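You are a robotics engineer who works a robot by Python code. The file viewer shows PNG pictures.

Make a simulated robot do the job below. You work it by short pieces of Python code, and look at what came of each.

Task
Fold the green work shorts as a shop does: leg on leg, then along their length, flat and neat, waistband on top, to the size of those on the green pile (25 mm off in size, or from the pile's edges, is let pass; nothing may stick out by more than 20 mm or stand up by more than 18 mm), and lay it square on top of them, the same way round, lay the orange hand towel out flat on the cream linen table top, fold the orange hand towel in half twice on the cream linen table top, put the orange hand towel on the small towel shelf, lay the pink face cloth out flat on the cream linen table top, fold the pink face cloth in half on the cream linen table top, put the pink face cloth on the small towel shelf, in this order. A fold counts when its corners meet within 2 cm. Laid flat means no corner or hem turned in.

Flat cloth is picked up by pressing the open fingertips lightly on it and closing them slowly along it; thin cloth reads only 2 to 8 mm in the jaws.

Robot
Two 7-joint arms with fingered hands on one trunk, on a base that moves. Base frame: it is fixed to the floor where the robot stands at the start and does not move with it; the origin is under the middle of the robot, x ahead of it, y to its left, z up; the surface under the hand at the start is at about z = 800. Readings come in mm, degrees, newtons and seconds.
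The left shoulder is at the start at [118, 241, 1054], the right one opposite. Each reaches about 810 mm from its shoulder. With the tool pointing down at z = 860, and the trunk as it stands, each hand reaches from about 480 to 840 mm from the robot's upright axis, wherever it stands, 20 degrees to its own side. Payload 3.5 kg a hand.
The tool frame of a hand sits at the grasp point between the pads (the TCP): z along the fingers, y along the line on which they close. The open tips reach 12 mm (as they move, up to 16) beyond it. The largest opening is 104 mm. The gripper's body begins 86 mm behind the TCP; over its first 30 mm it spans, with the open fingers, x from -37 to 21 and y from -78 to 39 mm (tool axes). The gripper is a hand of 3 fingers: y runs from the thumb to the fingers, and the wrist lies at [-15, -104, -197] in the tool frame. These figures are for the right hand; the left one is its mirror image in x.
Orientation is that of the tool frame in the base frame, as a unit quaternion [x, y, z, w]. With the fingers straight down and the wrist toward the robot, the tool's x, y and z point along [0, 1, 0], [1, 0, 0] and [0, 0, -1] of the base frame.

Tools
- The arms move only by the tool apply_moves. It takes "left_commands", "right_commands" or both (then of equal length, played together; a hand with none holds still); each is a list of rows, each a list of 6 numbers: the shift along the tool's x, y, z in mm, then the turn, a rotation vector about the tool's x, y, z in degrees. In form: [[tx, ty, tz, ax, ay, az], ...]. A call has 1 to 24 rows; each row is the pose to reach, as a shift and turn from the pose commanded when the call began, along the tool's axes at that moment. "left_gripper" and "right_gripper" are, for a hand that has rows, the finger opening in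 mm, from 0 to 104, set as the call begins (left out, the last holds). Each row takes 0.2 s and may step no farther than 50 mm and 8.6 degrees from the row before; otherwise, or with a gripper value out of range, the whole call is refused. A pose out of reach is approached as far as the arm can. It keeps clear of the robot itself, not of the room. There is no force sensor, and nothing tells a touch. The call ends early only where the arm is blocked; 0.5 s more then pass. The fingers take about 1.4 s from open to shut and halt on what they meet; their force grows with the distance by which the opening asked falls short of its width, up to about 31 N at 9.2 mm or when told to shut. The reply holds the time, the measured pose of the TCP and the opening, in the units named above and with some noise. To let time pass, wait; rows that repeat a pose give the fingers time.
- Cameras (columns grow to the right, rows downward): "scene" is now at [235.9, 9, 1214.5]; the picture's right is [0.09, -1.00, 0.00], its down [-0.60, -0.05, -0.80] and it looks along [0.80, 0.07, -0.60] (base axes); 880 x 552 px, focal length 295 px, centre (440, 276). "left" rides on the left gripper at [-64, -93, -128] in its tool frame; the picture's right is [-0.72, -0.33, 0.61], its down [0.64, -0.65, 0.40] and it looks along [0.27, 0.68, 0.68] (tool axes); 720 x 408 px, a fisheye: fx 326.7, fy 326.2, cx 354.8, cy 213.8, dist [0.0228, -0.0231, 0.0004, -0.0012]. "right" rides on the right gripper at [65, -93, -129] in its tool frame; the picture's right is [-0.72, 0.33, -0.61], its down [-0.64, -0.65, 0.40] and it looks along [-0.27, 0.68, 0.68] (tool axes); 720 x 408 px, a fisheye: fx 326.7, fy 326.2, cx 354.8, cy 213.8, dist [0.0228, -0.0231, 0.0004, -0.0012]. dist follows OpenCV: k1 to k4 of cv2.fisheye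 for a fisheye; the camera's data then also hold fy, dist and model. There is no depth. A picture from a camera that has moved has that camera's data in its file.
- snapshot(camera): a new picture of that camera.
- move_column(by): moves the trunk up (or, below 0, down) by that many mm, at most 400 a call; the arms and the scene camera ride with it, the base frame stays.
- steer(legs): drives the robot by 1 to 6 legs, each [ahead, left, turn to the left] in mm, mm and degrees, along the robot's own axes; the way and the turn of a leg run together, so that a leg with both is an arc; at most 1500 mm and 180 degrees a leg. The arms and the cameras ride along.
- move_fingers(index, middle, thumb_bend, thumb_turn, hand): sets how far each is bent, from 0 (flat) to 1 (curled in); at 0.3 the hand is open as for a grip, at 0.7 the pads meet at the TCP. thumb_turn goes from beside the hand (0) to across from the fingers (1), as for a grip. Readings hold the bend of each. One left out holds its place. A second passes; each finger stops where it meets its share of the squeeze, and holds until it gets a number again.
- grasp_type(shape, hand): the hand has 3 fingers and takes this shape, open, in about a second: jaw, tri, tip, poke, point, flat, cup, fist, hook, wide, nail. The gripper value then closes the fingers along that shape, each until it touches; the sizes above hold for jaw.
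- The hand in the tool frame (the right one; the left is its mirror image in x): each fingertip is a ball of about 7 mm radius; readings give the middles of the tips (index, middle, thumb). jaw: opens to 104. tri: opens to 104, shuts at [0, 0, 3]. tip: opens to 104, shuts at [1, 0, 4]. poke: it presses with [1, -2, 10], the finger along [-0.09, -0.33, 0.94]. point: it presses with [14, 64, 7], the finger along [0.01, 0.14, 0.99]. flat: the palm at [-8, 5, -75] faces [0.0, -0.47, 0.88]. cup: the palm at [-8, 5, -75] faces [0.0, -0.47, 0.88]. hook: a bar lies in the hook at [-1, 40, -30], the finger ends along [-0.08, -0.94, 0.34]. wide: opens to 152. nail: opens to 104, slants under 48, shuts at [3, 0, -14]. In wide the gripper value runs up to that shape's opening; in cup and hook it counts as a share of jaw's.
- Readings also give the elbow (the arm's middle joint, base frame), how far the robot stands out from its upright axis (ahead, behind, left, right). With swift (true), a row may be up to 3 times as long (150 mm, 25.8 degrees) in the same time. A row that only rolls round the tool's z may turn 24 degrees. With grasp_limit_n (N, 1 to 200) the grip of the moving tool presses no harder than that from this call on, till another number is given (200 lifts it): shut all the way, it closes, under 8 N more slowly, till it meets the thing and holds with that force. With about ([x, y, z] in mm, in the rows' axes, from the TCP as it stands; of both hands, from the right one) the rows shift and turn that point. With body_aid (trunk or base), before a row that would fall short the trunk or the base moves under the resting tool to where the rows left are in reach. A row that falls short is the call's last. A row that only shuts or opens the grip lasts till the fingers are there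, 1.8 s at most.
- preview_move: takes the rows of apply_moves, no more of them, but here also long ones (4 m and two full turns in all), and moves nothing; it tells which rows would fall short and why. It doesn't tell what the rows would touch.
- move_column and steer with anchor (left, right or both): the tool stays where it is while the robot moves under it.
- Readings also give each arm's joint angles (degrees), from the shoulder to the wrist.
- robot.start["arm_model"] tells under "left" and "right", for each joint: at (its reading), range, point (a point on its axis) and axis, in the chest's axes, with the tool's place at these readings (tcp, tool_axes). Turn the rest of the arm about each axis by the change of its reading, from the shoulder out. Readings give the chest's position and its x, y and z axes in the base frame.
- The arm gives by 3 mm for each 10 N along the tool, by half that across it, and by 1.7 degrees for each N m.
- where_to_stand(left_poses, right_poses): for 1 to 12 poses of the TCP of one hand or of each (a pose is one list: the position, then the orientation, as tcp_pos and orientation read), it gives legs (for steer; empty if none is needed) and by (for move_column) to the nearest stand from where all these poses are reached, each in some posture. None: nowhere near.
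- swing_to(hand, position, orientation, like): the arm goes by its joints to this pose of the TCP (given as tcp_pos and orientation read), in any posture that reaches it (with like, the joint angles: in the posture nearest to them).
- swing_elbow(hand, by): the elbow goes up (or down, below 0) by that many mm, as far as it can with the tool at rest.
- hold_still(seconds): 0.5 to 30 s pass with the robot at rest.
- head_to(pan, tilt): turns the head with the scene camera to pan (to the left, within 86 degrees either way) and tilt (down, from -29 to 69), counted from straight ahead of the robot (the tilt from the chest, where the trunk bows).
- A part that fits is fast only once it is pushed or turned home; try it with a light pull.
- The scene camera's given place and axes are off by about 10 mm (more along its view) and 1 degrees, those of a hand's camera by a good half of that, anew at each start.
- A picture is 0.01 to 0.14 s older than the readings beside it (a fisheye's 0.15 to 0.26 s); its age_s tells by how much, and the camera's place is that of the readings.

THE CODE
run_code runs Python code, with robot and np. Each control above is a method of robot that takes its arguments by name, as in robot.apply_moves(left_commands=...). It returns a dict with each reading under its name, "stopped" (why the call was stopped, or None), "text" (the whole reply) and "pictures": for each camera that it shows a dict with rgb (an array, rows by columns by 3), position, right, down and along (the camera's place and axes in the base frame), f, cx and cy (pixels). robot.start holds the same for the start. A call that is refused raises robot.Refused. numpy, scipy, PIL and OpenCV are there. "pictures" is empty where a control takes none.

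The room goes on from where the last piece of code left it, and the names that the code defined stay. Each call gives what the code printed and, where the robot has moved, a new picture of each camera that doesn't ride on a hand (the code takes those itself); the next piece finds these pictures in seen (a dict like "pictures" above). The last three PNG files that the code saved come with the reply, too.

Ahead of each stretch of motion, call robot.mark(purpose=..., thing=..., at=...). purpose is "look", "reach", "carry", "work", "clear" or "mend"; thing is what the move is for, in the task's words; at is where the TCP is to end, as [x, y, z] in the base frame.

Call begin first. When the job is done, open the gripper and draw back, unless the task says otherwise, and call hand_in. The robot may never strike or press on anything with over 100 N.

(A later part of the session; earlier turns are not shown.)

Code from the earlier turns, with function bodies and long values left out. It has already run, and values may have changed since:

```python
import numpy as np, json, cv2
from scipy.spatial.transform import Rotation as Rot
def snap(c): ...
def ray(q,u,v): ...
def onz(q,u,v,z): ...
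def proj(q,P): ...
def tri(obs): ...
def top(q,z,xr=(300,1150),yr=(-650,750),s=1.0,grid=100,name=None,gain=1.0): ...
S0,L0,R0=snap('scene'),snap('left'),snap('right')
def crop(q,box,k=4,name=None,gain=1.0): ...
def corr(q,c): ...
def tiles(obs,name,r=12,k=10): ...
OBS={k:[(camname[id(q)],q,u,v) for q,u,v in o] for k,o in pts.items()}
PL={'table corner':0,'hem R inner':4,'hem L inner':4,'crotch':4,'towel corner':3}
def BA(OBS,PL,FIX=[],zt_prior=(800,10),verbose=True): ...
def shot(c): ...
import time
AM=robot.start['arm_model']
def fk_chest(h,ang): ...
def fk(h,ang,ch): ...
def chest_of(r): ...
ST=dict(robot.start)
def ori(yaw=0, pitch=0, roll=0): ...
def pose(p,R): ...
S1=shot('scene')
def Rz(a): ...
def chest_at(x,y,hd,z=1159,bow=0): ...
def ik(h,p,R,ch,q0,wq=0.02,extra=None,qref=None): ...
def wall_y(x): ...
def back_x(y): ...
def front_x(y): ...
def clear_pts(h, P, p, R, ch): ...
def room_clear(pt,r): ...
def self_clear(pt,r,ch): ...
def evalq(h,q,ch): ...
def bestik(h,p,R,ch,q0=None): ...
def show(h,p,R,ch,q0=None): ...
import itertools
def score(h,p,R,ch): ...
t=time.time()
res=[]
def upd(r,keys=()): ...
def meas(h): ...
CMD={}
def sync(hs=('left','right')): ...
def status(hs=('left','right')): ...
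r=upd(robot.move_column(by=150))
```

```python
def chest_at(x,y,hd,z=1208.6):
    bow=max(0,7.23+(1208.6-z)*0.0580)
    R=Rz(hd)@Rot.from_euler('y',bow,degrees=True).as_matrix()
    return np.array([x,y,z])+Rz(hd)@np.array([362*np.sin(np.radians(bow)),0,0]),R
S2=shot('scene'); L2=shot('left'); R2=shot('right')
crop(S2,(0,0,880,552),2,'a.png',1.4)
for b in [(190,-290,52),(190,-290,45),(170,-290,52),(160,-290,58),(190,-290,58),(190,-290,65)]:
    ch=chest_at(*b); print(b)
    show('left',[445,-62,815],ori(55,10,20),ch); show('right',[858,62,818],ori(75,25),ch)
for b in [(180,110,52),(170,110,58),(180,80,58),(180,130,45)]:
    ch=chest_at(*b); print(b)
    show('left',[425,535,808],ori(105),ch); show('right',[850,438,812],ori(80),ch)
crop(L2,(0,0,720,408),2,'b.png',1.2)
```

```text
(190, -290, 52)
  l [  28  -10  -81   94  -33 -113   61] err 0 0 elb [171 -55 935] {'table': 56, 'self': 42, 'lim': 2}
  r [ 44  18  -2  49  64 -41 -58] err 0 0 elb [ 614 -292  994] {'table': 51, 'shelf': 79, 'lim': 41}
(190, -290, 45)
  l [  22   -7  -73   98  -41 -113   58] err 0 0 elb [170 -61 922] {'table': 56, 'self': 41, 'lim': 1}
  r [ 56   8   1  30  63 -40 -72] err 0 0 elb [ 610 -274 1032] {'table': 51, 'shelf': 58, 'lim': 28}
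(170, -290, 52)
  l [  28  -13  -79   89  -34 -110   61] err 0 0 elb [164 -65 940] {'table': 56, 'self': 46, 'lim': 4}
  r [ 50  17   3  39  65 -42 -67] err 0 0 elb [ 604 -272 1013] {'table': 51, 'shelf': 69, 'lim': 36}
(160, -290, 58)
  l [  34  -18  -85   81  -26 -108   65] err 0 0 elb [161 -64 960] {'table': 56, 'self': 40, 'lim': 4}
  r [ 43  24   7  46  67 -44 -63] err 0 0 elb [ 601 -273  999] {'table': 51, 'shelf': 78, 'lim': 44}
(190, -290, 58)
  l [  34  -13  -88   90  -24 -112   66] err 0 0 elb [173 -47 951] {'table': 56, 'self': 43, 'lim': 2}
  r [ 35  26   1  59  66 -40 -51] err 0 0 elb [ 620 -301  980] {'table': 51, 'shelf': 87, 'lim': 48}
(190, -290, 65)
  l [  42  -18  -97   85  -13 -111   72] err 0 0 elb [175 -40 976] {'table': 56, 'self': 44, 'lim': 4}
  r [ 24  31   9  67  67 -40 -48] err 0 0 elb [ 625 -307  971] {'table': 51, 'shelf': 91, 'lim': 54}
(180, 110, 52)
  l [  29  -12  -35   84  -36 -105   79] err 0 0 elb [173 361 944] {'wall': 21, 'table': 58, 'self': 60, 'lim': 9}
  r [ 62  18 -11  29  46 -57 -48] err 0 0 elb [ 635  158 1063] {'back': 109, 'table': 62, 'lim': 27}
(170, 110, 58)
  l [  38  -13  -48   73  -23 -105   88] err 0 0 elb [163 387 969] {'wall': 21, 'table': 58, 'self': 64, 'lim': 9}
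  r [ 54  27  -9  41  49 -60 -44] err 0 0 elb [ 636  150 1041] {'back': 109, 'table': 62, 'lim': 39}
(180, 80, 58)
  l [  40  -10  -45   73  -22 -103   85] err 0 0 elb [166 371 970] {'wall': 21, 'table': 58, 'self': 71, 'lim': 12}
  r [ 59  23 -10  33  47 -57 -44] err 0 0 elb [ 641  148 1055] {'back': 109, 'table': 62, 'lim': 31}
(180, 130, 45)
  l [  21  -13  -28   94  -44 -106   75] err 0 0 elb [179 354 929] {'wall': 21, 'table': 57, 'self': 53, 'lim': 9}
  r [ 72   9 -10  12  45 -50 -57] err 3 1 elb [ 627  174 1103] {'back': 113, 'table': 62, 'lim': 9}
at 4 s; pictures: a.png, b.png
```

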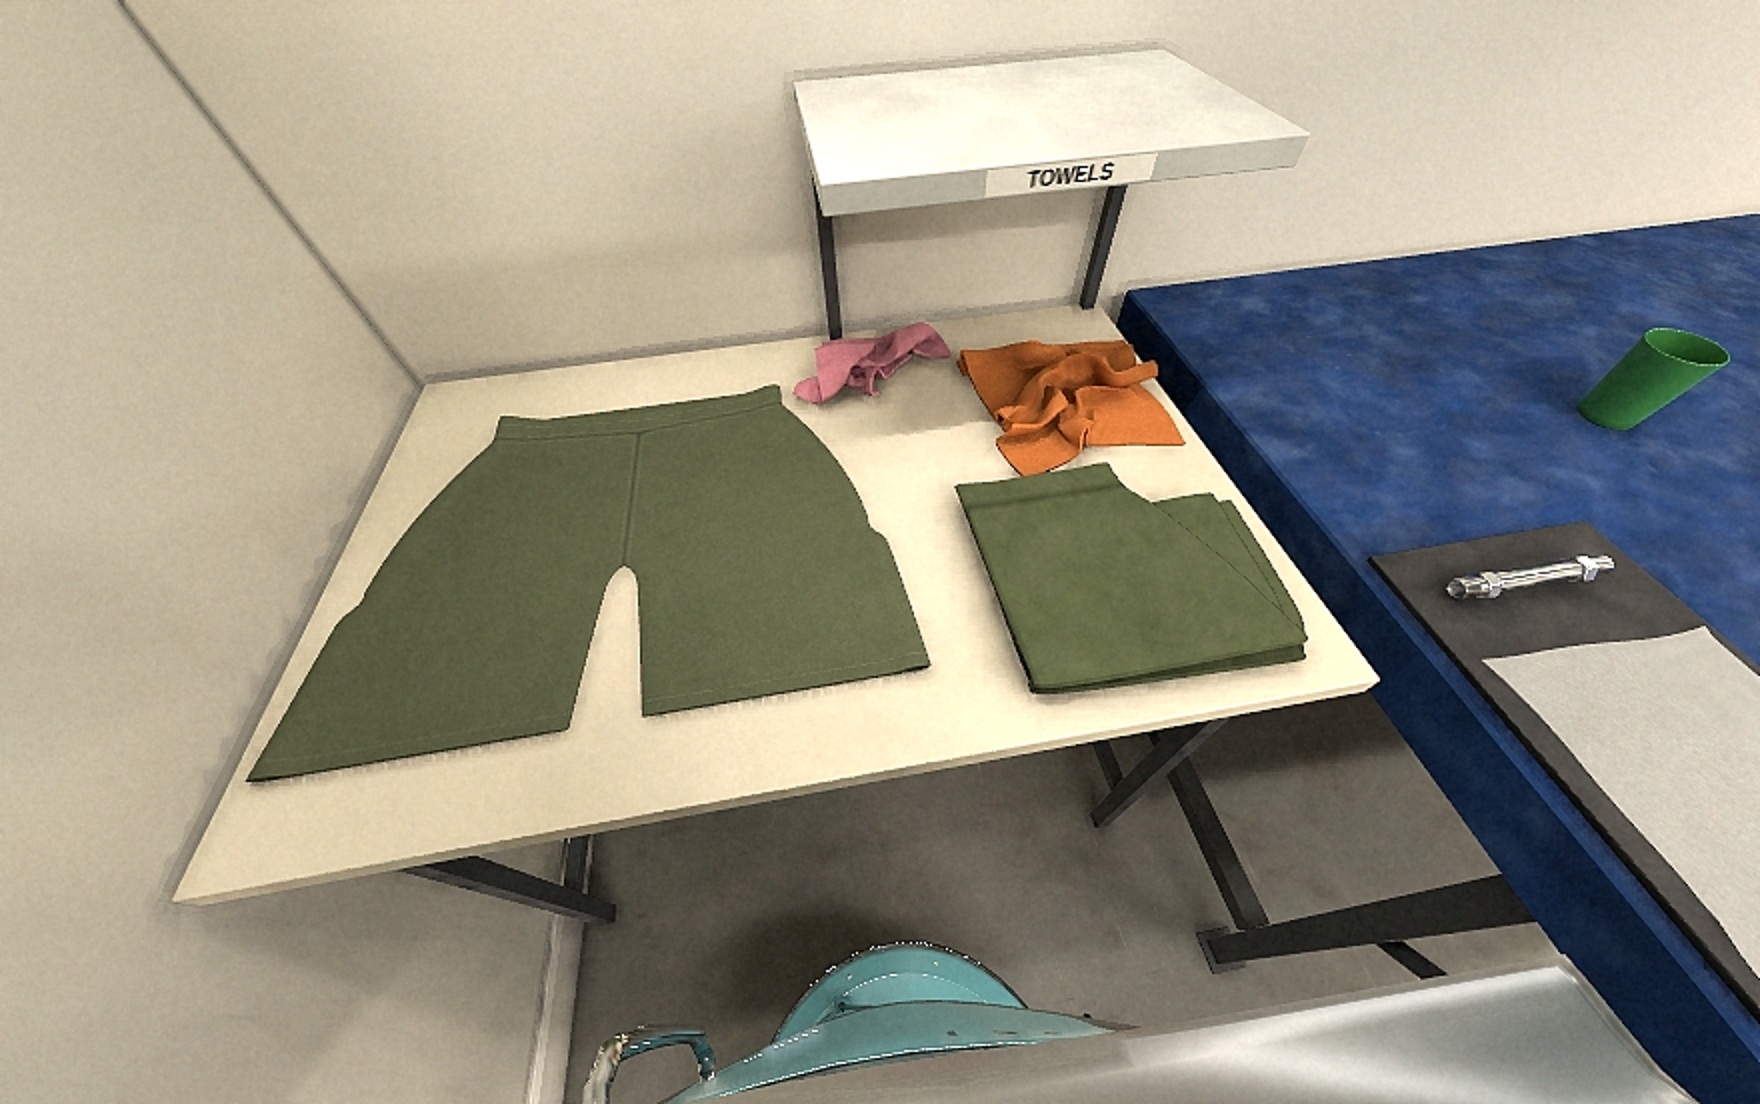

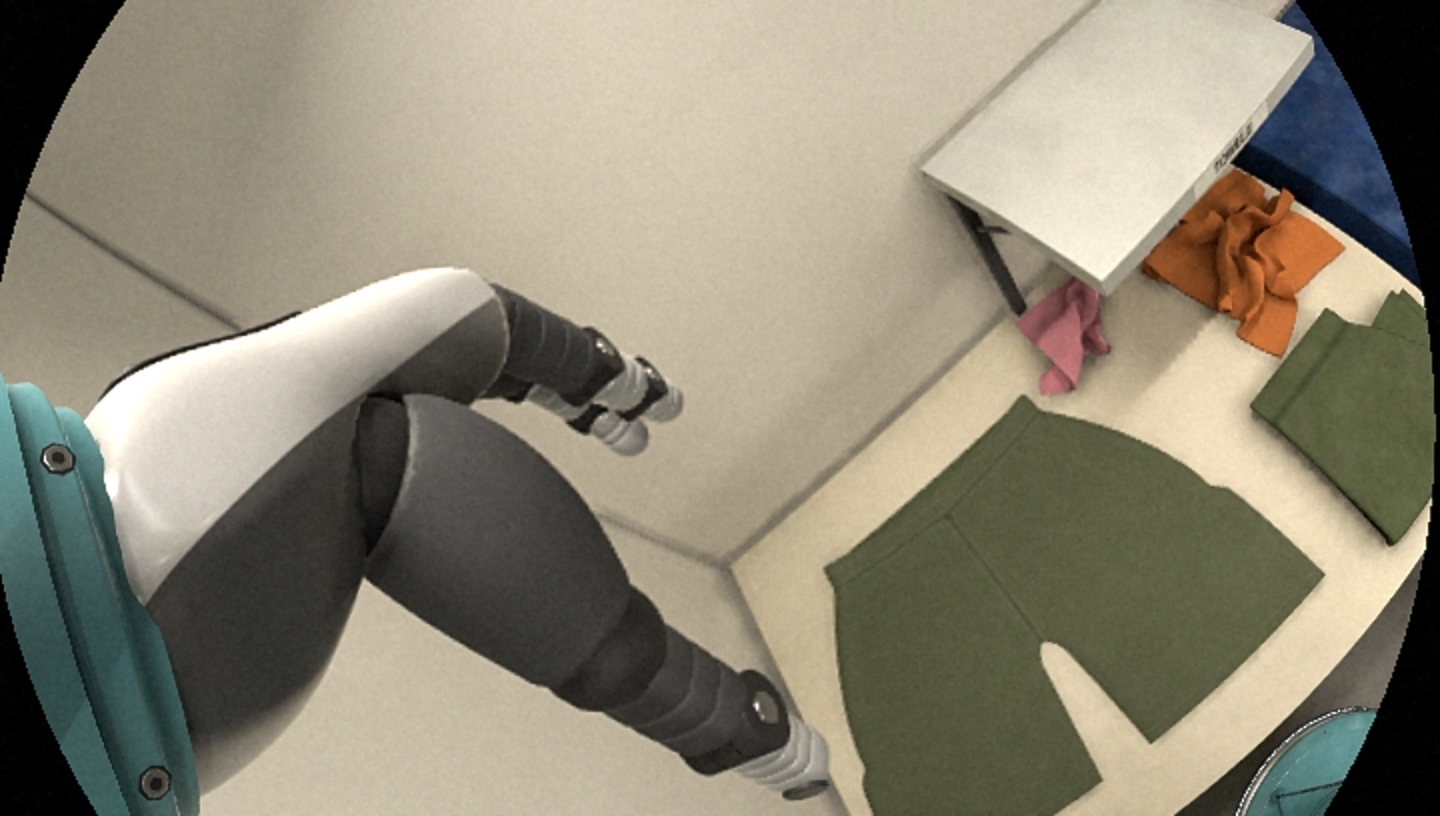

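```python
def add(k,S,u,v): OBS.setdefault(k,[]).append((S['cam'],S['raw'],u/2,v/2))
for k,(u,v) in {'hem R outer':(929,664),'hem R inner':(643,715),'hem L inner':(569,727),'waist R':(778,385),'waist L':(501,416),'crotch':(624,566),'table corner':(424,385),'pile far left':(956,486),'pile waist R':(1108,463),'towel corner':(1184,444),'shelf FL':(819,185),'shelf BL':(794,82),'hem L outer':(247,779),'shelf FR':(1309,133),'shelf BR':(1164,50),'table FR':(1380,680),'pile hem R':(1213,493),'pile near R':(1307,638)}.items(): add(k,S2,u,v)
for k,(u,v) in {'hem R outer':(957,653),'hem R inner':(552,723),'hem L inner':(446,741),'waist R':(758,312),'waist L':(412,346),'crotch':(549,524),'table corner':(327,317),'pile far left':(983,422),'pile waist R':(1178,394),'towel corner':(1271,376),'table FR':(1587,672),'pile hem R':(1320,430),'pile near R':(1487,614)}.items(): add(k,S1,u,v)
for k,(u,v) in {'hem R outer':(1324,575),'hem R inner':(1151,743),'hem L inner':(1102,780),'waist R':(1025,394),'waist L':(824,570),'crotch':(1046,642),'table corner':(731,568),'pile far left':(1252,407),'pile waist R':(1327,308),'towel corner':(1345,246),'shelf FL':(1102,281),'shelf BL':(921,172),'shelf FR':(1311,40)}.items(): add(k,L2,u,v)
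for k,(u,v) in {'hem L outer':(157,845),'shelf FR':(1696,227),'shelf BR':(1420,182),'pile hem R':(1523,712)}.items(): OBS[k].append(('scene',S0,u/2,v/2))
PL['table FR']=0
CAL,ZT=BA(OBS,PL)
B1=(175,110,56)
def to_robot(p,R,b): return Rz(-b[2])@(np.array(p,float)-np.array([b[0],b[1],0])),Rz(-b[2])@R
ch1=chest_at(*B1); ch0=chest_of(ST)
tg={'left':([420,490,900],ori(100)),'right':([845,420,900],ori(80))}
SW={}
for h in tg:
    q=show(h,*tg[h],ch1); p,R=to_robot(*tg[h],B1); SW[h]=(p,R,q); print(p.round())
    q0=np.array(ST[h+'_joint angles'])
    for t in np.linspace(0,1,11):
        qq=q0+(q-q0)*t; pp,RR,P,A=fk(h,qq,ch0); print('    ',pp.round(),{k:int(v) for k,v in evalq(h,qq,ch0).items() if v<150}, 'tipshelf',int(room_clear(pp,60)['shelf']))
```

```text
[[ 0.1   1.76  3.09 -0.4  -1.42  0.84]
 [ 3.03 -1.29 -0.49  0.43 -0.15  0.41]
 [-1.4   2.26  0.31  0.08 -0.53  0.2 ]] zt 799.5 cost 36.4077728821987
hem R outer [413. -82. 808.]
hem R inner [404. 200. 803.]
hem L inner [401. 269. 803.]
waist R [883.  54. 813.]
waist L [873. 441. 817.]
crotch [588. 239. 805.]
table corner [996. 595. 799.]
pile far left [ 630. -153.  827.]
pile waist R [ 637. -343.  828.]
pile near left [ 369. -170.  823.]
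towel corner [ 679. -471.  803.]
shelf FL [ 722.  -30. 1130.]
shelf BL [1019.  -19. 1130.]
hem L outer [389. 544. 812.]
shelf FR [ 735. -485. 1132.]
shelf BR [1012. -473. 1134.]
table FR [ 337. -509.  799.]
pile hem R [ 578. -451.  819.]
pile near R [ 377. -442.  829.]
  l [  79    3  -92   95   45 -115  131] err 0 0 elb [ 185  529 1112] {'wall': -13, 'self': 113, 'lim': 0}
[452.   9. 900.]
     [ 481.  241. 1510.] {'self': 119, 'lim': 3} tipshelf 464
     [ 519.  222. 1463.] {'self': 117, 'lim': 2} tipshelf 403
     [ 552.  201. 1409.] {'self': 116, 'lim': 2} tipshelf 339
     [ 578.  179. 1348.] {'self': 114, 'lim': 2} tipshelf 273
     [ 596.  156. 1282.] {'self': 113, 'lim': 1} tipshelf 211
     [ 602.  133. 1213.] {'self': 112, 'lim': 1} tipshelf 157
     [ 597.  108. 1143.] {'self': 111, 'lim': 1} tipshelf 126
     [ 580.   83. 1073.] {'shelf': 140, 'self': 111, 'lim': 0} tipshelf 123
     [ 549.   58. 1008.] {'self': 112, 'lim': 0} tipshelf 153
     [506.  33. 949.] {'self': 112, 'lim': 0} tipshelf 209
     [452.   9. 900.] {'table': 149, 'self': 113, 'lim': 0} tipshelf 277
  r [ 53  31 -11  62  49 -74 -30] err 0 0 elb [ 653  115 1045] {'back': 114, 'shelf': 115, 'lim': 41}
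[ 632. -382.  900.]
     [ 470. -249. 1507.] {'self': 125, 'lim': 0} tipshelf 397
     [ 548. -159. 1491.] {'self': 129, 'lim': 14} tipshelf 342
     [ 588.  -87. 1507.] {'self': 132, 'lim': 25} tipshelf 341
     [ 619.  -71. 1548.] {'self': 136, 'lim': 30} tipshelf 370
     [ 665. -121. 1576.] {'self': 140, 'lim': 34} tipshelf 390
     [ 729. -220. 1552.] {'self': 145, 'lim': 38} tipshelf 361
     [ 789. -327. 1455.] {'lim': 42} tipshelf 265
     [ 817. -405. 1302.] {'shelf': 78, 'lim': 47} tipshelf 111
     [ 796. -435. 1132.] {'shelf': -2, 'lim': 50} tipshelf -58
     [ 729. -420.  989.] {'shelf': 25, 'lim': 52} tipshelf 49
     [ 632. -382.  900.] {'shelf': 121, 'lim': 41} tipshelf 163
at 4 s; pictures: none, as the robot has not moved
```

```python
def simswing(h,p,R,q0=None,ch=None,qs=None):
    ch=ch or chest_of(ST); q=show(h,p,R,ch,q0); qs=np.array(ST[h+'_joint angles']) if qs is None else qs
    ps=fk(h,qs,ch)[0]; m={}; dev=0
    for t in np.linspace(0,1,21):
        qq=qs+(q-qs)*t; pp,RR,P,A=fk(h,qq,ch); ev=evalq(h,qq,ch); ev['tipshelf']=room_clear(pp,60)['shelf']; ev['z']=pp[2]
        d=(np.array(p)-ps); d/=np.linalg.norm(d); dev=max(dev,np.linalg.norm(np.cross(pp-ps,d)))
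        for k,v in ev.items(): m[k]=min(m.get(k,1e9),v)
    print('     ',{k:int(v) for k,v in m.items()},'dev',int(dev)); return q
for p,o in [([430,-330,930],(15,10)),([450,-380,920],(10,10)),([400,-380,900],(0,10)),([480,-380,900],(20,0))]:
    simswing('right',p,ori(*o))
for p,o in [([430,60,890],(35,10)),([440,30,880],(44,10)),([420,100,880],(30,10))]:
    simswing('left',p,ori(*o))
```

```text
r [  0  37  16 131  46 -76   1] err 0 0 elb [  62 -429  969] {'lim': 12}
      {'wall': 632, 'back': 347, 'table': 173, 'shelf': 103, 'self': 125, 'lim': 0, 'tipshelf': 1, 'z': 929} dev 277
  r [  1  37  19 123  47 -74  -2] err 0 0 elb [  68 -430  970] {'lim': 20}
      {'wall': 645, 'back': 332, 'table': 165, 'shelf': 86, 'self': 125, 'lim': 0, 'tipshelf': -14, 'z': 919} dev 267
  r [-11  30  24 134  36 -73   5] err 0 0 elb [  11 -400  955] {'lim': 10}
      {'wall': 614, 'back': 348, 'table': 145, 'shelf': 96, 'self': 125, 'lim': 0, 'tipshelf': 11, 'z': 899} dev 298
  r [ 16  44   5 108  54 -78 -10] err 0 0 elb [ 126 -453  999] {'lim': 36}
      {'wall': 677, 'back': 304, 'table': 150, 'shelf': 52, 'self': 125, 'lim': 0, 'tipshelf': -47, 'z': 899} dev 286
  l [  16  -13  -42  112  -52 -105   54] err 0 0 elb [129 154 923] {'self': 46, 'lim': 9}
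      {'wall': 263, 'back': 342, 'table': 129, 'shelf': 101, 'self': 46, 'lim': 3, 'tipshelf': 100, 'z': 889} dev 187
  l [  22  -17  -45   98  -53 -111   67] err 0 0 elb [157 131 939] {'self': 39, 'lim': 4}
      {'wall': 263, 'back': 342, 'table': 125, 'shelf': 99, 'self': 39, 'lim': 3, 'tipshelf': 105, 'z': 879} dev 177
  l [  12   -4  -41  121  -45 -103   51] err 0 0 elb [114 201 910] {'self': 67, 'lim': 11}
      {'wall': 263, 'back': 340, 'table': 121, 'shelf': 112, 'self': 67, 'lim': 3, 'tipshelf': 116, 'z': 879} dev 195
at 4 s; pictures: none, as the robot has not moved
```

```python
def swing(h,p,R,q):
    r=upd(robot.swing_to(hand=h,position=[float(v) for v in p],orientation=[float(v) for v in Rot.from_matrix(R).as_quat()],like=[float(v) for v in q])); CMD[h]=(np.array(p,float),R); return r
ql=simswing('left',[435,50,885],ori(38,10))
for p,o in [([540,-330,1270],(10,80)),([560,-330,1260],(10,60)),([520,-300,1260],(10,100))]:
    qr=simswing('right',p,ori(*o),q0=[50,25,0,90,30,-50,-20])
```

```text
l [  18  -14  -43  107  -53 -107   58] err 0 0 elb [139 147 928] {'self': 44, 'lim': 8}
      {'wall': 263, 'back': 341, 'table': 130, 'shelf': 100, 'self': 44, 'lim': 3, 'tipshelf': 103, 'z': 884} dev 183
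  r [ 30  19  22 129  47 -42 -13] err 0 0 elb [ 201 -347  957] {'lim': 15}
      {'wall': 579, 'back': 405, 'table': 149, 'shelf': 212, 'self': 125, 'lim': 0, 'tipshelf': 178, 'z': 1270} dev 281
  r [ 43  25  17 125  40 -68  -1] err 0 0 elb [ 247 -377 1005] {'lim': 18}
      {'wall': 602, 'back': 416, 'table': 170, 'shelf': 243, 'self': 125, 'lim': 0, 'tipshelf': 156, 'z': 1260} dev 259
  r [ 25  -4  25 126  86 -30 -67] err 0 0 elb [ 183 -234  927] {'self': 92, 'lim': 17}
      {'wall': 525, 'back': 397, 'table': 130, 'shelf': 176, 'self': 92, 'lim': 0, 'tipshelf': 173, 'z': 1260} dev 330
at 4 s; pictures: none, as the robot has not moved
```

```python
robot.mark(purpose='reach',thing='green work shorts',at=[425,535,860])
swing('left',[435,50,885],ori(38,10),ql); status(['left'])
qr=simswing('right',[560,-330,1260],ori(10,60),q0=[50,25,0,90,30,-50,-20])
try:
    swing('right',[560,-330,1260],ori(10,60),qr)
except robot.Refused as e: print('REF',e)
status()
```

```text
l p [434.7  49.9 884.8] open 103.5 q [  83    6 -105  107   41 -116  138] elb [357.0, 247.0, 1125.0] dev [-0.3 -0.1 -0.2] 0.3deg
   tips [[-5.8, 58.6, 3.1], [11.3, 59.7, 3.4], [0.4, -59.4, 2.2]]
t 6.6 base [-1.1, 1.6, -0.2] chest [45.0, -0.1, 1208.6] head [-7.9, 52.1]
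  r [ 44  25  17 125  40 -68  -1] err 0 0 elb [ 246 -377 1005] {'lim': 18}
      {'wall': 604, 'back': 416, 'table': 171, 'shelf': 243, 'self': 125, 'lim': 0, 'tipshelf': 156, 'z': 1260} dev 259
l p [435.2  50.1 885.1] open 103.5 q [  84    6 -106  107   42 -115  138] elb [357.0, 246.0, 1128.0] dev [0.2 0.1 0.1] 0.1deg
   tips [[-5.8, 58.6, 3.1], [11.3, 59.7, 3.4], [0.4, -59.4, 2.2]]
r p [ 560.1 -329.4 1259.8] open 103.8 q [ -4 103  17 125  -6 -30 108] elb [107.0, -532.0, 1277.0] dev [ 0.1  0.6 -0.2] 0.3deg
   tips [[6.4, 57.9, 2.6], [-11.1, 58.5, 3.9], [0.0, -59.4, 2.2]]
t 12.0 base [-1.1, 1.6, -0.2] chest [44.9, 0.1, 1209.6] head [-7.9, 52.1]
at 12 s; pictures: scene
```

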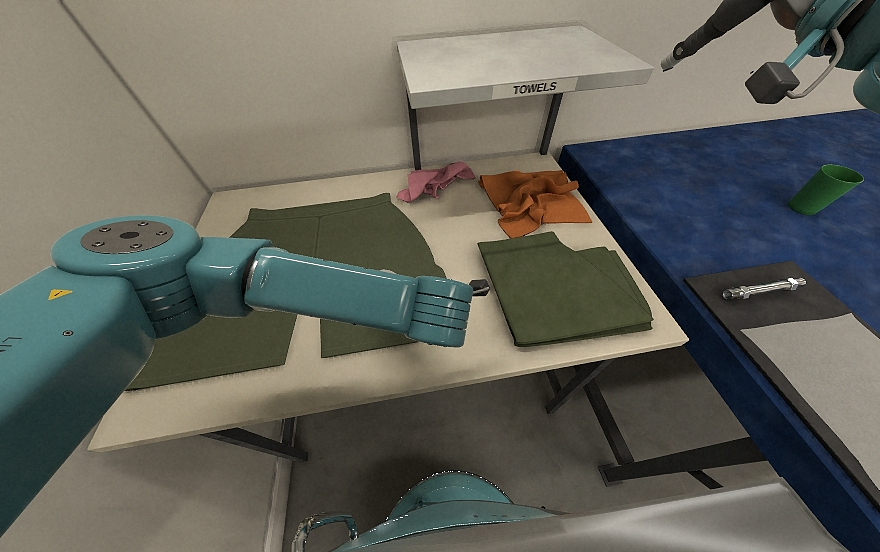

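```python
def sweep(h,p,R,ch,q0,step=15,pr=True):
    p=np.array(p,float); _,_,P,_=fk(h,q0,ch); S=P[1]
    sg=-1 if h=='left' else 1
    W=p+R@np.array([-15*sg,-104,-197]); u=(W-S); d=np.linalg.norm(u); u/=d
    l1=np.linalg.norm(P[3]-P[1]); l2=np.linalg.norm(P[5]-P[3]); a=(l1**2-l2**2+d*d)/(2*d); rr=np.sqrt(max(l1**2-a*a,1))
    dn=np.array([0,0,-1.]); dn-=u*(dn@u); dn/=np.linalg.norm(dn); out=np.cross(u,dn)*(1 if h=='left' else -1)
    if out@(ch[1][:,1]*(1 if h=='left' else -1))<0 and False: out=-out
    res=[]; q=np.array([20,10,-20,90,0,-80,20.])
    sav=AM[h]['range']; AM[h]['range']=[[-200,200]]*7
    for ang in range(-15,121,step):
        E=S+u*a+rr*(np.cos(np.radians(ang))*dn+np.sin(np.radians(ang))*out)
        q,e,an,PP=ik(h,p,R,ch,q,wq=0.001,extra=lambda P,pp,qq:0.1*(P[3]-E)); res.append((ang,q.copy(),PP[3]))
    AM[h]['range']=sav
    if pr:
        for ang,q,E in res: print('  ',ang,q.round().astype(int),E.round().astype(int),{k:int(v) for k,v in evalq(h,q,ch).items() if v<90})
    return res
qL=np.array(ST['left_joint angles'])
print('now'); sweep('left',*meas('left'),chest_of(ST),qL)
print('start'); sweep('left',[425,535,808],ori(105),chest_at(175,80,56),qL)
print('end'); _=sweep('left',[445,-62,815],ori(55,10,20),chest_at(175,-290,56),qL)
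```

```text
now
   -15 [ 12 -21 -38 107 -60 -99  53] [109 115 935] {'self': 13, 'lim': 1}
   0 [  20  -13  -45  107  -50 -109   60] [147 155 928] {'self': 50, 'lim': 6}
   15 [  28   -5  -53  107  -38 -117   70] [189 192 935] {'self': 74, 'lim': -2}
   30 [  38    1  -62  107  -23 -124   83] [232 222 955] {'lim': -8}
   45 [  49    6  -72  107   -6 -127   97] [273 244 987] {'lim': -11}
   60 [  60    8  -83  107   11 -126  113] [ 309  255 1028] {'lim': -11}
   75 [  72    8  -95  107   28 -122  127] [ 337  256 1076] {'lim': -7}
   90 [  83    6 -106  107   42 -115  139] [ 357  247 1128] {'lim': 0}
   105 [  94    2 -116  107   53 -106  147] [ 366  227 1179] {'lim': 9}
   120 [ 104   -4 -125  107   63  -95  154] [ 364  198 1227] {'lim': 17}
start
   -15 [ 29 -25 -21  74 -50 -92  70] [195 296 966] {'wall': 21, 'table': 58, 'self': 33, 'lim': -1}
   0 [ 33 -17 -31  74 -37 -98  76] [179 332 961] {'wall': 21, 'table': 58, 'self': 53, 'lim': 5}
   15 [  38  -10  -42   74  -24 -103   85] [167 370 966] {'wall': 21, 'table': 58, 'self': 72, 'lim': 11}
   30 [  45   -4  -54   74  -10 -106   94] [160 406 980] {'wall': 21, 'table': 58, 'self': 88, 'lim': 9}
   45 [  52    0  -66   74    5 -106  104] [ 158  439 1002] {'wall': 21, 'table': 58, 'lim': 8}
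   60 [  61    3  -78   74   19 -105  113] [ 161  466 1031] {'wall': 21, 'table': 58, 'lim': 10}
   75 [  69    4  -91   74   32 -100  122] [ 170  485 1064] {'wall': 21, 'table': 58, 'lim': 14}
   90 [  78    3 -103   74   45  -95  129] [ 182  496 1100] {'wall': 19, 'table': 58, 'lim': 20}
   105 [  86    0 -116   74   57  -87  135] [ 199  497 1136] {'wall': 19, 'table': 58, 'lim': 22}
   120 [  94   -5 -128   74   68  -79  139] [ 218  488 1169] {'wall': 21, 'table': 58, 'lim': 18}
end
   -15 [  5 -23 -61  87 -62 -90  43] [ 129 -179  938] {'table': 56, 'self': -33, 'lim': 0}
   0 [ 14 -19 -69  87 -51 -98  49] [ 138 -133  932] {'table': 56, 'self': 2, 'lim': 4}
   15 [  24  -16  -77   87  -39 -106   56] [152 -89 938] {'table': 56, 'self': 28, 'lim': 7}
   30 [  34  -14  -86   87  -25 -112   66] [171 -49 953] {'table': 56, 'self': 50, 'lim': 3}
   45 [  45  -14  -95   87  -10 -115   77] [193 -17 978] {'table': 56, 'self': 58, 'lim': 0}
   60 [  55  -16 -103   87    6 -115   89] [ 217    6 1011] {'table': 56, 'self': 62, 'lim': 0}
   75 [  65  -19 -112   87   21 -113  100] [ 242   18 1048] {'table': 56, 'self': 60, 'lim': 2}
   90 [  74  -23 -119   87   35 -108  110] [ 264   19 1089] {'table': 56, 'self': 53, 'lim': 0}
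   105 [  83  -29 -127   87   47 -101  119] [ 284    7 1129] {'table': 56, 'self': 42, 'lim': -5}
   120 [  92  -35 -133   87   59  -92  125] [ 300  -15 1167] {'table': 56, 'self': 25, 'lim': -11}
at 12 s; pictures: none, as the robot has not moved
```

```python
from scipy.spatial.transform import Slerp
from scipy.interpolate import PchipInterpolator
def rows_of(h,poses):
    p0,R0_=CMD[h]
    return [[float(v) for v in np.r_[R0_.T@(np.array(p)-p0),np.degrees(Rot.from_matrix(R0_.T@R).as_rotvec())]] for p,R in poses]
def plan(way,v=40,w=7,ease=True,nmin=1,smooth=True):
    # way: {hand:[(p,R),...]} equal numbers of waypoints; returns {hand:[(p,R)] rows}
    hs=list(way); K=len(way[hs[0]])
    W={h:[CMD[h]]+[(np.array(p,float),R) for p,R in way[h]] for h in hs}
    seg=[max(max(np.linalg.norm(W[h][i+1][0]-W[h][i][0])/v,np.degrees(Rot.from_matrix(W[h][i+1][1]@W[h][i][1].T).magnitude())/w) for h in hs)+1e-3 for i in range(K)]
    T=np.r_[0,np.cumsum(seg)]
    n=max(nmin,int(np.ceil(T[-1]+(1.5 if ease and T[-1]>1.5 else 0))))
    while True:
        vel=np.ones(n)
        if ease and n>=3:
            vel[0]=vel[-1]=0.4
            if n>=6: vel[1]=vel[-2]=0.8
        s=np.cumsum(vel)/vel.sum()*T[-1]; s[-1]=T[-1]; s=np.minimum(s,T[-1]); out={}; ok=True
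        for h in hs:
            Pw=np.array([a for a,_ in W[h]])
            ps=PchipInterpolator(T,Pw)(s) if (smooth and K>1) else np.stack([np.interp(s,T,Pw[:,j]) for j in range(3)],1)
            Rs=Slerp(T,Rot.from_matrix(np.array([b for _,b in W[h]])))(s).as_matrix()
            out[h]=list(zip(ps,Rs)); pr=[CMD[h]]+out[h]
            for a,b in zip(pr[:-1],pr[1:]):
                if np.linalg.norm(a[0]-b[0])>49 or np.degrees(Rot.from_matrix(a[1]@b[1].T).magnitude())>8.3: ok=False
        if ok: return out
        n+=1
def play(rows,grip=None,**kw):
    hs=list(rows); n=len(rows[hs[0]]); nc=int(np.ceil(n/24)); cuts=np.linspace(0,n,nc+1).round().astype(int); r=None
    for a,b in zip(cuts[:-1],cuts[1:]):
        k=dict(kw)
        for h in hs:
            k[h+'_commands']=rows_of(h,rows[h][a:b])
            if grip and h in grip and a==0: k[h+'_gripper']=float(grip[h])
        r=upd(robot.apply_moves(**k))
        extra=[l for l in r['text'].split('\n') if ':' not in l or not any(l.startswith(x) for x in ('time_s','left_','right_','trunk travel','robot x','stands out','chest','head pan'))]
        if extra: print('NOTE',extra)
        short=False
        for h in hs:
            CMD[h]=rows[h][b-1]
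            if np.linalg.norm(meas(h)[0]-CMD[h][0])>12: short=True
        if r.get('stopped') or short:
            print('SHORT/STOP',{h:(meas(h)[0]-CMD[h][0]).round(1) for h in hs}); sync(hs); raise RuntimeError('move ended short')
    return r
def go(way,grip=None,v=40,w=7,ease=True,nmin=1,smooth=True,**kw):
    return play(plan(way,v,w,ease,nmin,smooth),grip,**kw)
def prev(way):
    k={h+'_commands':rows_of(h,way[h]) for h in way}
    print(robot.preview_move(**k)['text'])
B1=(175,85,56); B2=(175,-290,56)
prev({'left':[to_robot([425,520,850],ori(105,10),B1),to_robot([425,535,808],ori(105),B1),to_robot([430,330,960],ori(80,30),B1),to_robot([445,-62,815],ori(55,10,20),B2)]})
prev({'right':[to_robot([845,420,880],ori(80,5),B1),to_robot([850,438,812],ori(80),B1),to_robot([855,390,900],ori(80,15),B1),to_robot([858,62,818],ori(75,25),B2)]})
```

```text
left hand would fall short: row 3, 4 (row 3: joint 2, 6 at its end (1 is at the shoulder); short by 54.0 mm and 8.0 degrees; another posture of the arm reaches the last pose; with body_aid the robot looks for a place from which the rows are in reach)
left fingertips at the last pose, as now bent (base frame): [[397.0, -105.0, 820.0], [399.0, -89.0, 825.0], [282.0, -91.0, 804.0]]
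right hand would fall short: row 1, 2, 3, 4 (row 1: joint 1, 2 at its end (1 is at the shoulder); short by 16.0 mm and 2.0 degrees; another posture of the arm reaches the last pose; with body_aid the robot looks for a place from which the rows are in reach)
right fingertips at the last pose, as now bent (base frame): [[723.0, -346.0, 840.0], [730.0, -362.0, 839.0], [624.0, -387.0, 791.0]]
at 12 s; pictures: scene
```

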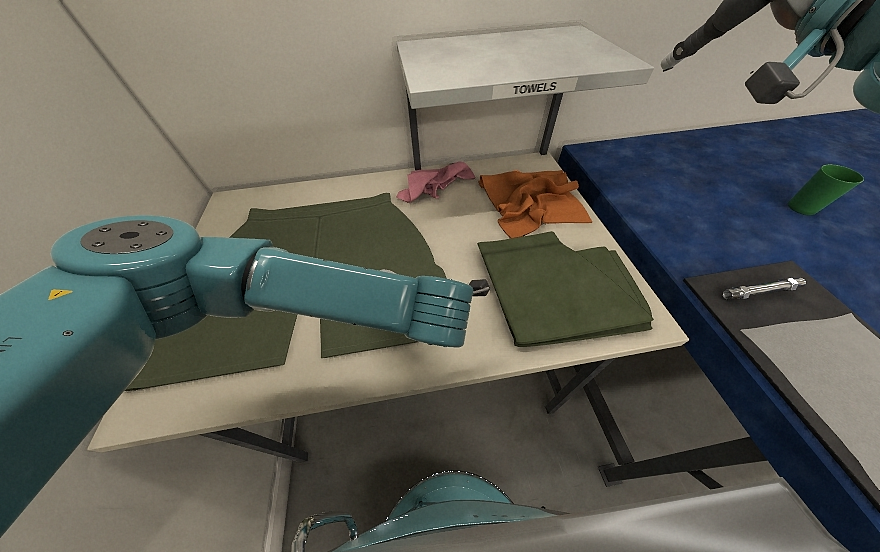

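```python
for p,o in [([600,-385,900],(24,5)),([520,-380,900],(24,5)),([480,-350,900],(24,5))]:
    qr=simswing('right',p,ori(*o),q0=[30,35,0,90,40,-70,-10])
    qs=np.array(ST['right_joint angles'])
    print([fk('right',qs+(qr-qs)*t,chest_of(ST))[0].round().tolist() for t in np.linspace(0,1,7)])
```

```text
r [ 41  34  -3  76  52 -73 -29] err 0 0 elb [ 229 -406 1014] {'lim': 41}
      {'wall': 751, 'back': 409, 'table': 147, 'shelf': 153, 'self': 170, 'lim': 18, 'tipshelf': 125, 'z': 900} dev 249
[[560.0, -329.0, 1260.0], [573.0, -463.0, 1256.0], [567.0, -563.0, 1200.0], [560.0, -604.0, 1108.0], [565.0, -580.0, 1011.0], [581.0, -501.0, 937.0], [600.0, -385.0, 900.0]]
  r [ 22  39   5  99  55 -75 -21] err 0 0 elb [ 153 -433  991] {'lim': 39}
      {'wall': 751, 'back': 489, 'table': 147, 'shelf': 212, 'self': 175, 'lim': 18, 'tipshelf': 124, 'z': 899} dev 184
[[560.0, -329.0, 1260.0], [569.0, -430.0, 1241.0], [562.0, -505.0, 1184.0], [549.0, -538.0, 1102.0], [536.0, -523.0, 1016.0], [526.0, -466.0, 945.0], [520.0, -380.0, 900.0]]
  r [ 13  39   8 111  53 -76 -14] err 0 0 elb [ 118 -432  979] {'lim': 32}
      {'wall': 751, 'back': 508, 'table': 147, 'shelf': 225, 'self': 172, 'lim': 18, 'tipshelf': 126, 'z': 899} dev 158
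[[560.0, -329.0, 1260.0], [565.0, -413.0, 1231.0], [557.0, -473.0, 1171.0], [540.0, -497.0, 1092.0], [520.0, -480.0, 1010.0], [500.0, -427.0, 943.0], [480.0, -350.0, 900.0]]
at 12 s; pictures: none, as the robot has not moved
```

```python
qr=simswing('right',[520,-380,900],ori(24,5),q0=[30,35,0,90,40,-70,-10])
swing('right',[520,-380,900],ori(24,5),qr); status(['right'])
prev({'right':[to_robot([845,420,880],ori(80,5),B1),to_robot([850,438,812],ori(80),B1),to_robot([855,390,900],ori(80,15),B1),to_robot([858,62,818],ori(75,25),B2)]})
```

```text
r [ 22  39   5  99  55 -75 -21] err 0 0 elb [ 153 -433  991] {'lim': 39}
      {'wall': 751, 'back': 489, 'table': 147, 'shelf': 212, 'self': 175, 'lim': 18, 'tipshelf': 124, 'z': 899} dev 184
r p [ 519.9 -379.9  900. ] open 103.8 q [ 22  40   4  99  56 -74 -20] elb [151.0, -437.0, 993.0] dev [-0.1  0.1  0. ] 0.4deg
   tips [[6.4, 57.9, 2.6], [-11.1, 58.5, 3.9], [0.0, -59.4, 2.2]]
t 15.3 base [-1.1, 1.6, -0.2] chest [45.0, -0.0, 1208.7] head [-7.9, 52.1]
every row is in reach
right fingertips at the last pose, as now bent (base frame): [[723.0, -346.0, 840.0], [729.0, -362.0, 839.0], [624.0, -386.0, 791.0]]
at 15 s; pictures: scene
```

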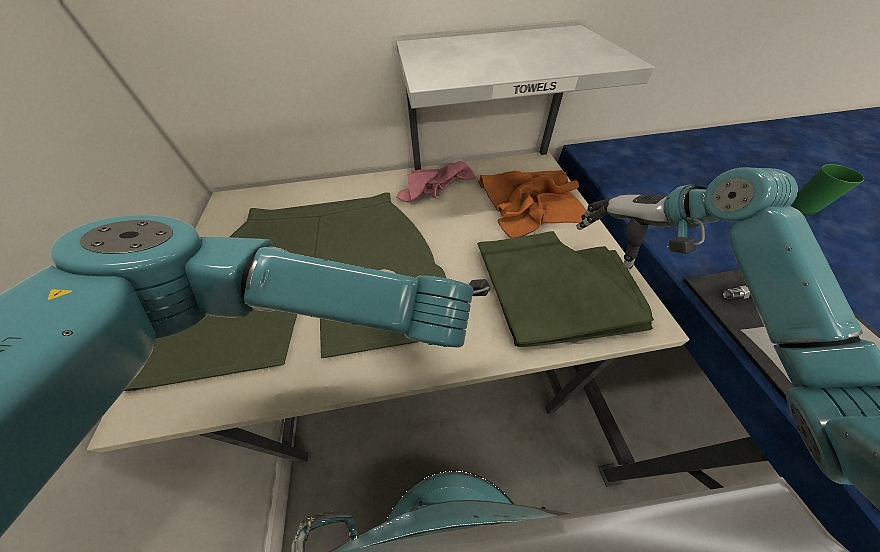

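```python
def chk(h,p,R,b,angs=(15,30,45),z=1208.6):
    res=sweep(h,p,R,chest_at(*b,z),np.array(ST[h+'_joint angles']),pr=False)
    for ang,q,E in res:
        if ang in angs: print('  ',ang,q.round().astype(int),E.round().astype(int),{k:int(v) for k,v in evalq(h,q,chest_at(*b,z)).items() if v<70})
for z in [1208.6,1260]:
  print('Z',z)
  for p,o,b in [([425,535,808],(100,0,0),B1),([428,480,880],(85,12,0),B1),([430,410,915],(70,20,0),B1),([430,410,915],(60,20,0),B1),([440,30,900],(60,18,5),B2),([445,-62,815],(55,8,15),B2)]:
    print(p,o); chk('left',p,ori(*o),b,z=z)
```

```text
Z 1208.6
[425, 535, 808] (100, 0, 0)
   15 [  37   -9  -43   78  -24 -102   80] [158 373 960] {'wall': 20, 'table': 58, 'lim': 13}
   30 [  44   -3  -54   78  -10 -105   90] [151 411 974] {'wall': 20, 'table': 58, 'lim': 10}
   45 [  51    2  -66   78    4 -105  100] [149 445 997] {'wall': 20, 'table': 58, 'lim': 9}
[428, 480, 880] (85, 12, 0)
   15 [  31   -8  -53   98  -36 -107   67] [143 348 943] {'self': 68, 'lim': 7}
   30 [  40   -2  -62   98  -23 -113   78] [142 397 962] {'lim': 1}
   45 [  50    2  -73   98   -9 -116   90] [147 440 991] {'lim': -1}
[430, 410, 915] (70, 20, 0)
   15 [  26   -7  -65  111  -44 -106   59] [124 327 929] {'self': 61, 'lim': 8}
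   30 [  37   -3  -73  111  -32 -114   70] [134 380 950] {'lim': 0}
   45 [  49    0  -82  111  -19 -120   83] [149 426 983] {'lim': -4}
[430, 410, 915] (60, 20, 0)
   15 [ 24  -3 -63 117 -39 -99  53] [101 334 923] {'self': 64, 'lim': 15}
   30 [  35    2  -71  117  -29 -107   64] [110 390 944] {'lim': 8}
   45 [  47    5  -81  117  -18 -112   77] [125 438 978] {'lim': 3}
[440, 30, 900] (60, 18, 5)
   15 [  25   -6  -64  111  -39 -101   51] [118 -46 928] {'self': 66, 'lim': 14}
   30 [  36   -1  -72  111  -28 -108   62] [128   7 948] {'lim': 7}
   45 [  48    1  -82  111  -16 -113   75] [143  53 980] {'lim': 2}
[445, -62, 815] (55, 8, 15)
   15 [  24  -14  -76   91  -35 -105   58] [144 -81 934] {'table': 59, 'self': 34, 'lim': 9}
   30 [  35  -12  -85   91  -22 -110   69] [163 -40 951] {'table': 59, 'self': 54, 'lim': 4}
   45 [  45  -12  -93   91   -7 -113   80] [185  -5 977] {'table': 59, 'self': 65, 'lim': 2}
Z 1260
[425, 535, 808] (100, 0, 0)
   15 [ 35 -11 -42  63 -24 -90  85] [ 158  357 1019] {'wall': 20, 'table': 58, 'self': 68, 'lim': 12}
   30 [ 41  -6 -54  63 -11 -93  93] [ 153  387 1030] {'wall': 20, 'table': 58, 'lim': 17}
   45 [ 47  -2 -67  63   2 -93 101] [ 152  415 1047] {'wall': 20, 'table': 58, 'lim': 21}
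[428, 480, 880] (85, 12, 0)
   15 [ 27  -8 -52  88 -35 -98  73] [127 331 992] {'self': 66, 'lim': 15}
   30 [  36   -2  -63   88  -23 -103   83] [ 126  376 1009] {'lim': 11}
   45 [  45    1  -74   88  -10 -106   93] [ 132  415 1034] {'lim': 8}
[430, 410, 915] (70, 20, 0)
   15 [ 21  -5 -64 103 -43 -97  66] [ 99 313 977] {'self': 67, 'lim': 17}
   30 [  32    0  -73  103  -32 -105   76] [109 363 995] {'lim': 10}
   45 [  43    2  -83  103  -20 -110   87] [ 124  406 1024] {'lim': 4}
[430, 410, 915] (60, 20, 0)
   15 [ 19   0 -62 109 -38 -89  59] [ 74 318 971] {'lim': 22}
   30 [ 30   4 -72 109 -30 -96  69] [ 83 371 989] {'lim': 18}
   45 [  41    7  -82  109  -20 -102   81] [  98  417 1019] {'lim': 13}
[440, 30, 900] (60, 18, 5)
   15 [ 21  -4 -63 102 -38 -91  57] [ 95 -61 976] {'self': 69, 'lim': 19}
   30 [ 31   0 -73 102 -29 -98  67] [104 -11 994] {'lim': 17}
   45 [  42    3  -83  102  -18 -103   79] [ 119   32 1022] {'lim': 12}
[445, -62, 815] (55, 8, 15)
   15 [ 21 -13 -75  80 -35 -95  64] [132 -97 986] {'table': 59, 'self': 34, 'lim': 9}
   30 [  30  -12  -84   80  -22 -100   73] [148 -59 999] {'table': 59, 'self': 54, 'lim': 11}
   45 [  40  -12  -94   80   -9 -102   82] [ 168  -28 1021] {'table': 59, 'self': 61, 'lim': 11}
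at 15 s; pictures: none, as the robot has not moved
```

```python
pl,Rl=to_robot([420,500,862],ori(95,16),B1); pr_,Rr=to_robot([835,410,885],ori(80,8),B1)
res=sweep('left',pl,Rl,chest_of(ST),np.array(ST['left_joint angles']))
if min(q[5] for a,q,E in res)>-114:
    go({'left':[(pl,Rl)],'right':[(pr_,Rr)]},grip={'left':55,'right':75},nmin=5); status()
    r=upd(robot.swing_elbow(hand='left',by=float(965-ST['left_elbow'][2]))); status(['left'])
```

```text
-15 [ 17 -24 -35  90 -65 -91  63] [133 101 946] {'self': 15, 'lim': -1}
   0 [  24  -16  -44   90  -54 -100   69] [166 136 940] {'self': 44, 'lim': 6}
   15 [  32  -10  -53   90  -42 -108   76] [202 167 946] {'self': 65, 'lim': 6}
   30 [  40   -4  -63   90  -28 -114   86] [239 193 963] {'self': 83, 'lim': 0}
   45 [  50    0  -74   90  -13 -118   97] [275 210 990] {'lim': -3}
   60 [  60    1  -85   90    4 -119  110] [ 306  219 1024] {'lim': -4}
   75 [  70    1  -96   90   20 -117  122] [ 332  219 1065] {'lim': -1}
   90 [  80   -1 -107   90   34 -112  133] [ 350  210 1108] {'lim': 3}
   105 [  89   -4 -118   90   47 -105  141] [ 359  191 1152] {'lim': 10}
   120 [  98  -10 -128   90   59  -96  148] [ 358  166 1192] {'self': 85, 'lim': 13}
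at 15 s; pictures: none, as the robot has not moved
```

```python
for p,o in [([425,505,850],(90,20)),([425,505,850],(85,24)),([430,505,850],(80,24)),([430,505,850],(85,30))]:
    pl,Rl=to_robot(p,ori(*o),B1)
    res=sweep('left',pl,Rl,chest_of(ST),np.array(ST['left_joint angles']),pr=False); m=min(q[5] for a,q,E in res); print(p,o,m)
    if m>-113: break
if m>-113:
    go({'left':[(pl,Rl)],'right':[(pr_,Rr)]},grip={'left':55,'right':75},nmin=5); status()
    r=upd(robot.swing_elbow(hand='left',by=float(965-ST['left_elbow'][2]))); status(['left'])
```

```text
[425, 505, 850] (90, 20) -114.89009833871097
[425, 505, 850] (85, 24) -113.23555296101772
[430, 505, 850] (80, 24) -109.79681612116927
NOTE ["left joints allow a turn about the tool's z of: [110.0, -60.0]", "right joints allow a turn about the tool's z of: [130.0, -30.0]"]
l p [490.9  23.3 850.5] open 55.8 q [  83   -1 -119   94   26 -105  132] elb [354.0, 210.0, 1119.0] dev [ 0.1 -0.2  0.5] 0.2deg
   tips [[-5.9, 34.6, 4.2], [10.9, 35.0, 4.0], [-0.8, -35.1, 3.0]]
r p [ 638.3 -364.9  885.2] open 72.8 q [ 46  30  -8  66  52 -65 -32] elb [252.0, -390.0, 1021.0] dev [-0.2  0.5  0.2] 0.1deg
   tips [[6.3, 43.3, 3.5], [-11.1, 44.1, 3.4], [0.1, -45.2, 2.9]]
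t 16.8 base [-1.1, 1.6, -0.2] chest [45.1, -0.0, 1208.7] head [-7.9, 52.1]
l p [490.7  23.5 850.1] open 55.5 q [  44    4  -75   94  -26 -105   88] elb [250.0, 234.0, 967.0] dev [-0.1  0.   0.1] 0.3deg
   tips [[-5.9, 34.6, 4.2], [10.9, 35.0, 4.0], [-0.8, -35.1, 3.0]]
t 18.4 base [-1.1, 1.6, -0.2] chest [45.1, 0.1, 1208.7] head [-7.9, 52.1]
at 18 s; pictures: scene
```

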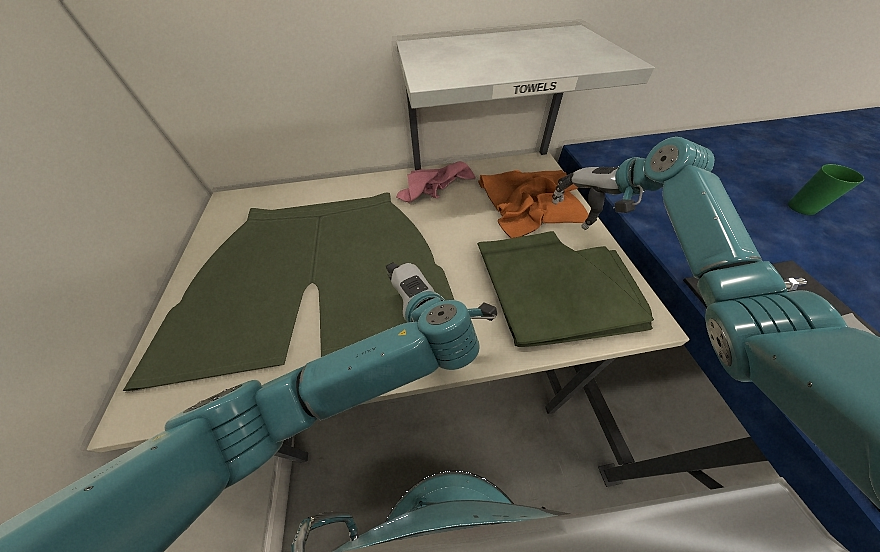

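```python
def base(): return np.array(ST['robot x, y, heading'],float)
def leg_to(b0,b1):
    th=np.radians(b1[2]-b0[2]); d=(Rz(-b0[2])@np.array([b1[0]-b0[0],b1[1]-b0[1],0]))[:2]
    if abs(th)>1e-4:
        V=np.array([[np.sin(th),-(1-np.cos(th))],[1-np.cos(th),np.sin(th)]])/th; d=np.linalg.solve(V,d)
    return [float(d[0]),float(d[1]),float(np.degrees(th))]
def leg_end(b0,l,t=1):
    th=np.radians(l[2])*t; d=np.array(l[:2])*t
    if abs(th)>1e-5: d=np.array([[np.sin(th),-(1-np.cos(th))],[1-np.cos(th),np.sin(th)]])/th@d
    d=Rz(b0[2])[:2,:2]@d; return np.array([b0[0]+d[0],b0[1]+d[1],b0[2]+np.degrees(th)])
def simdrive(bs):
    b=base(); legs=[]; m={}
    for b1 in bs:
        l=leg_to(b,b1); legs.append(l)
        for t in np.linspace(0,1,16):
            ch=chest_at(*leg_end(b,l,t),ST['chest position'][2])
            for h in ['left','right']:
                q=np.array(ST[h+'_joint angles']); ev=evalq(h,q,ch); pp=fk(h,q,ch)[0]
                for k,v in room_clear(pp,45).items():
                    if k!='table': ev[k]=min(ev[k],v)
                for k,v in ev.items():
                    if k not in('self','lim'): m[h[0]+k]=min(m.get(h[0]+k,1e9),v)
        b=b1
    print(np.round(legs),{k:int(v) for k,v in m.items() if v<150}); return legs
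simdrive([B1]); simdrive([(0,10,40),B1]); simdrive([(0,30,45),(175,70,56)])
R3=shot('right'); L3=shot('left'); crop(R3,(0,0,720,408),2,'a.png',1.1); crop(L3,(0,0,720,408),2,'b.png',1.1)
```

```text
[[203.  -9.  56.]] {'lwall': 25, 'ltable': 84, 'rwall': 134, 'rback': 102, 'rtable': 130, 'rshelf': -12}
[[  4.   8.  40.]
 [173. -80.  16.]] {'lwall': 25, 'ltable': 84, 'rwall': 134, 'rback': 120, 'rtable': 130, 'rshelf': 10}
[[  12.   27.   45.]
 [ 142. -110.   11.]] {'lwall': 40, 'ltable': 84, 'rwall': 149, 'rback': 120, 'rtable': 130, 'rshelf': 9}
at 18 s; pictures: a.png, b.png
```

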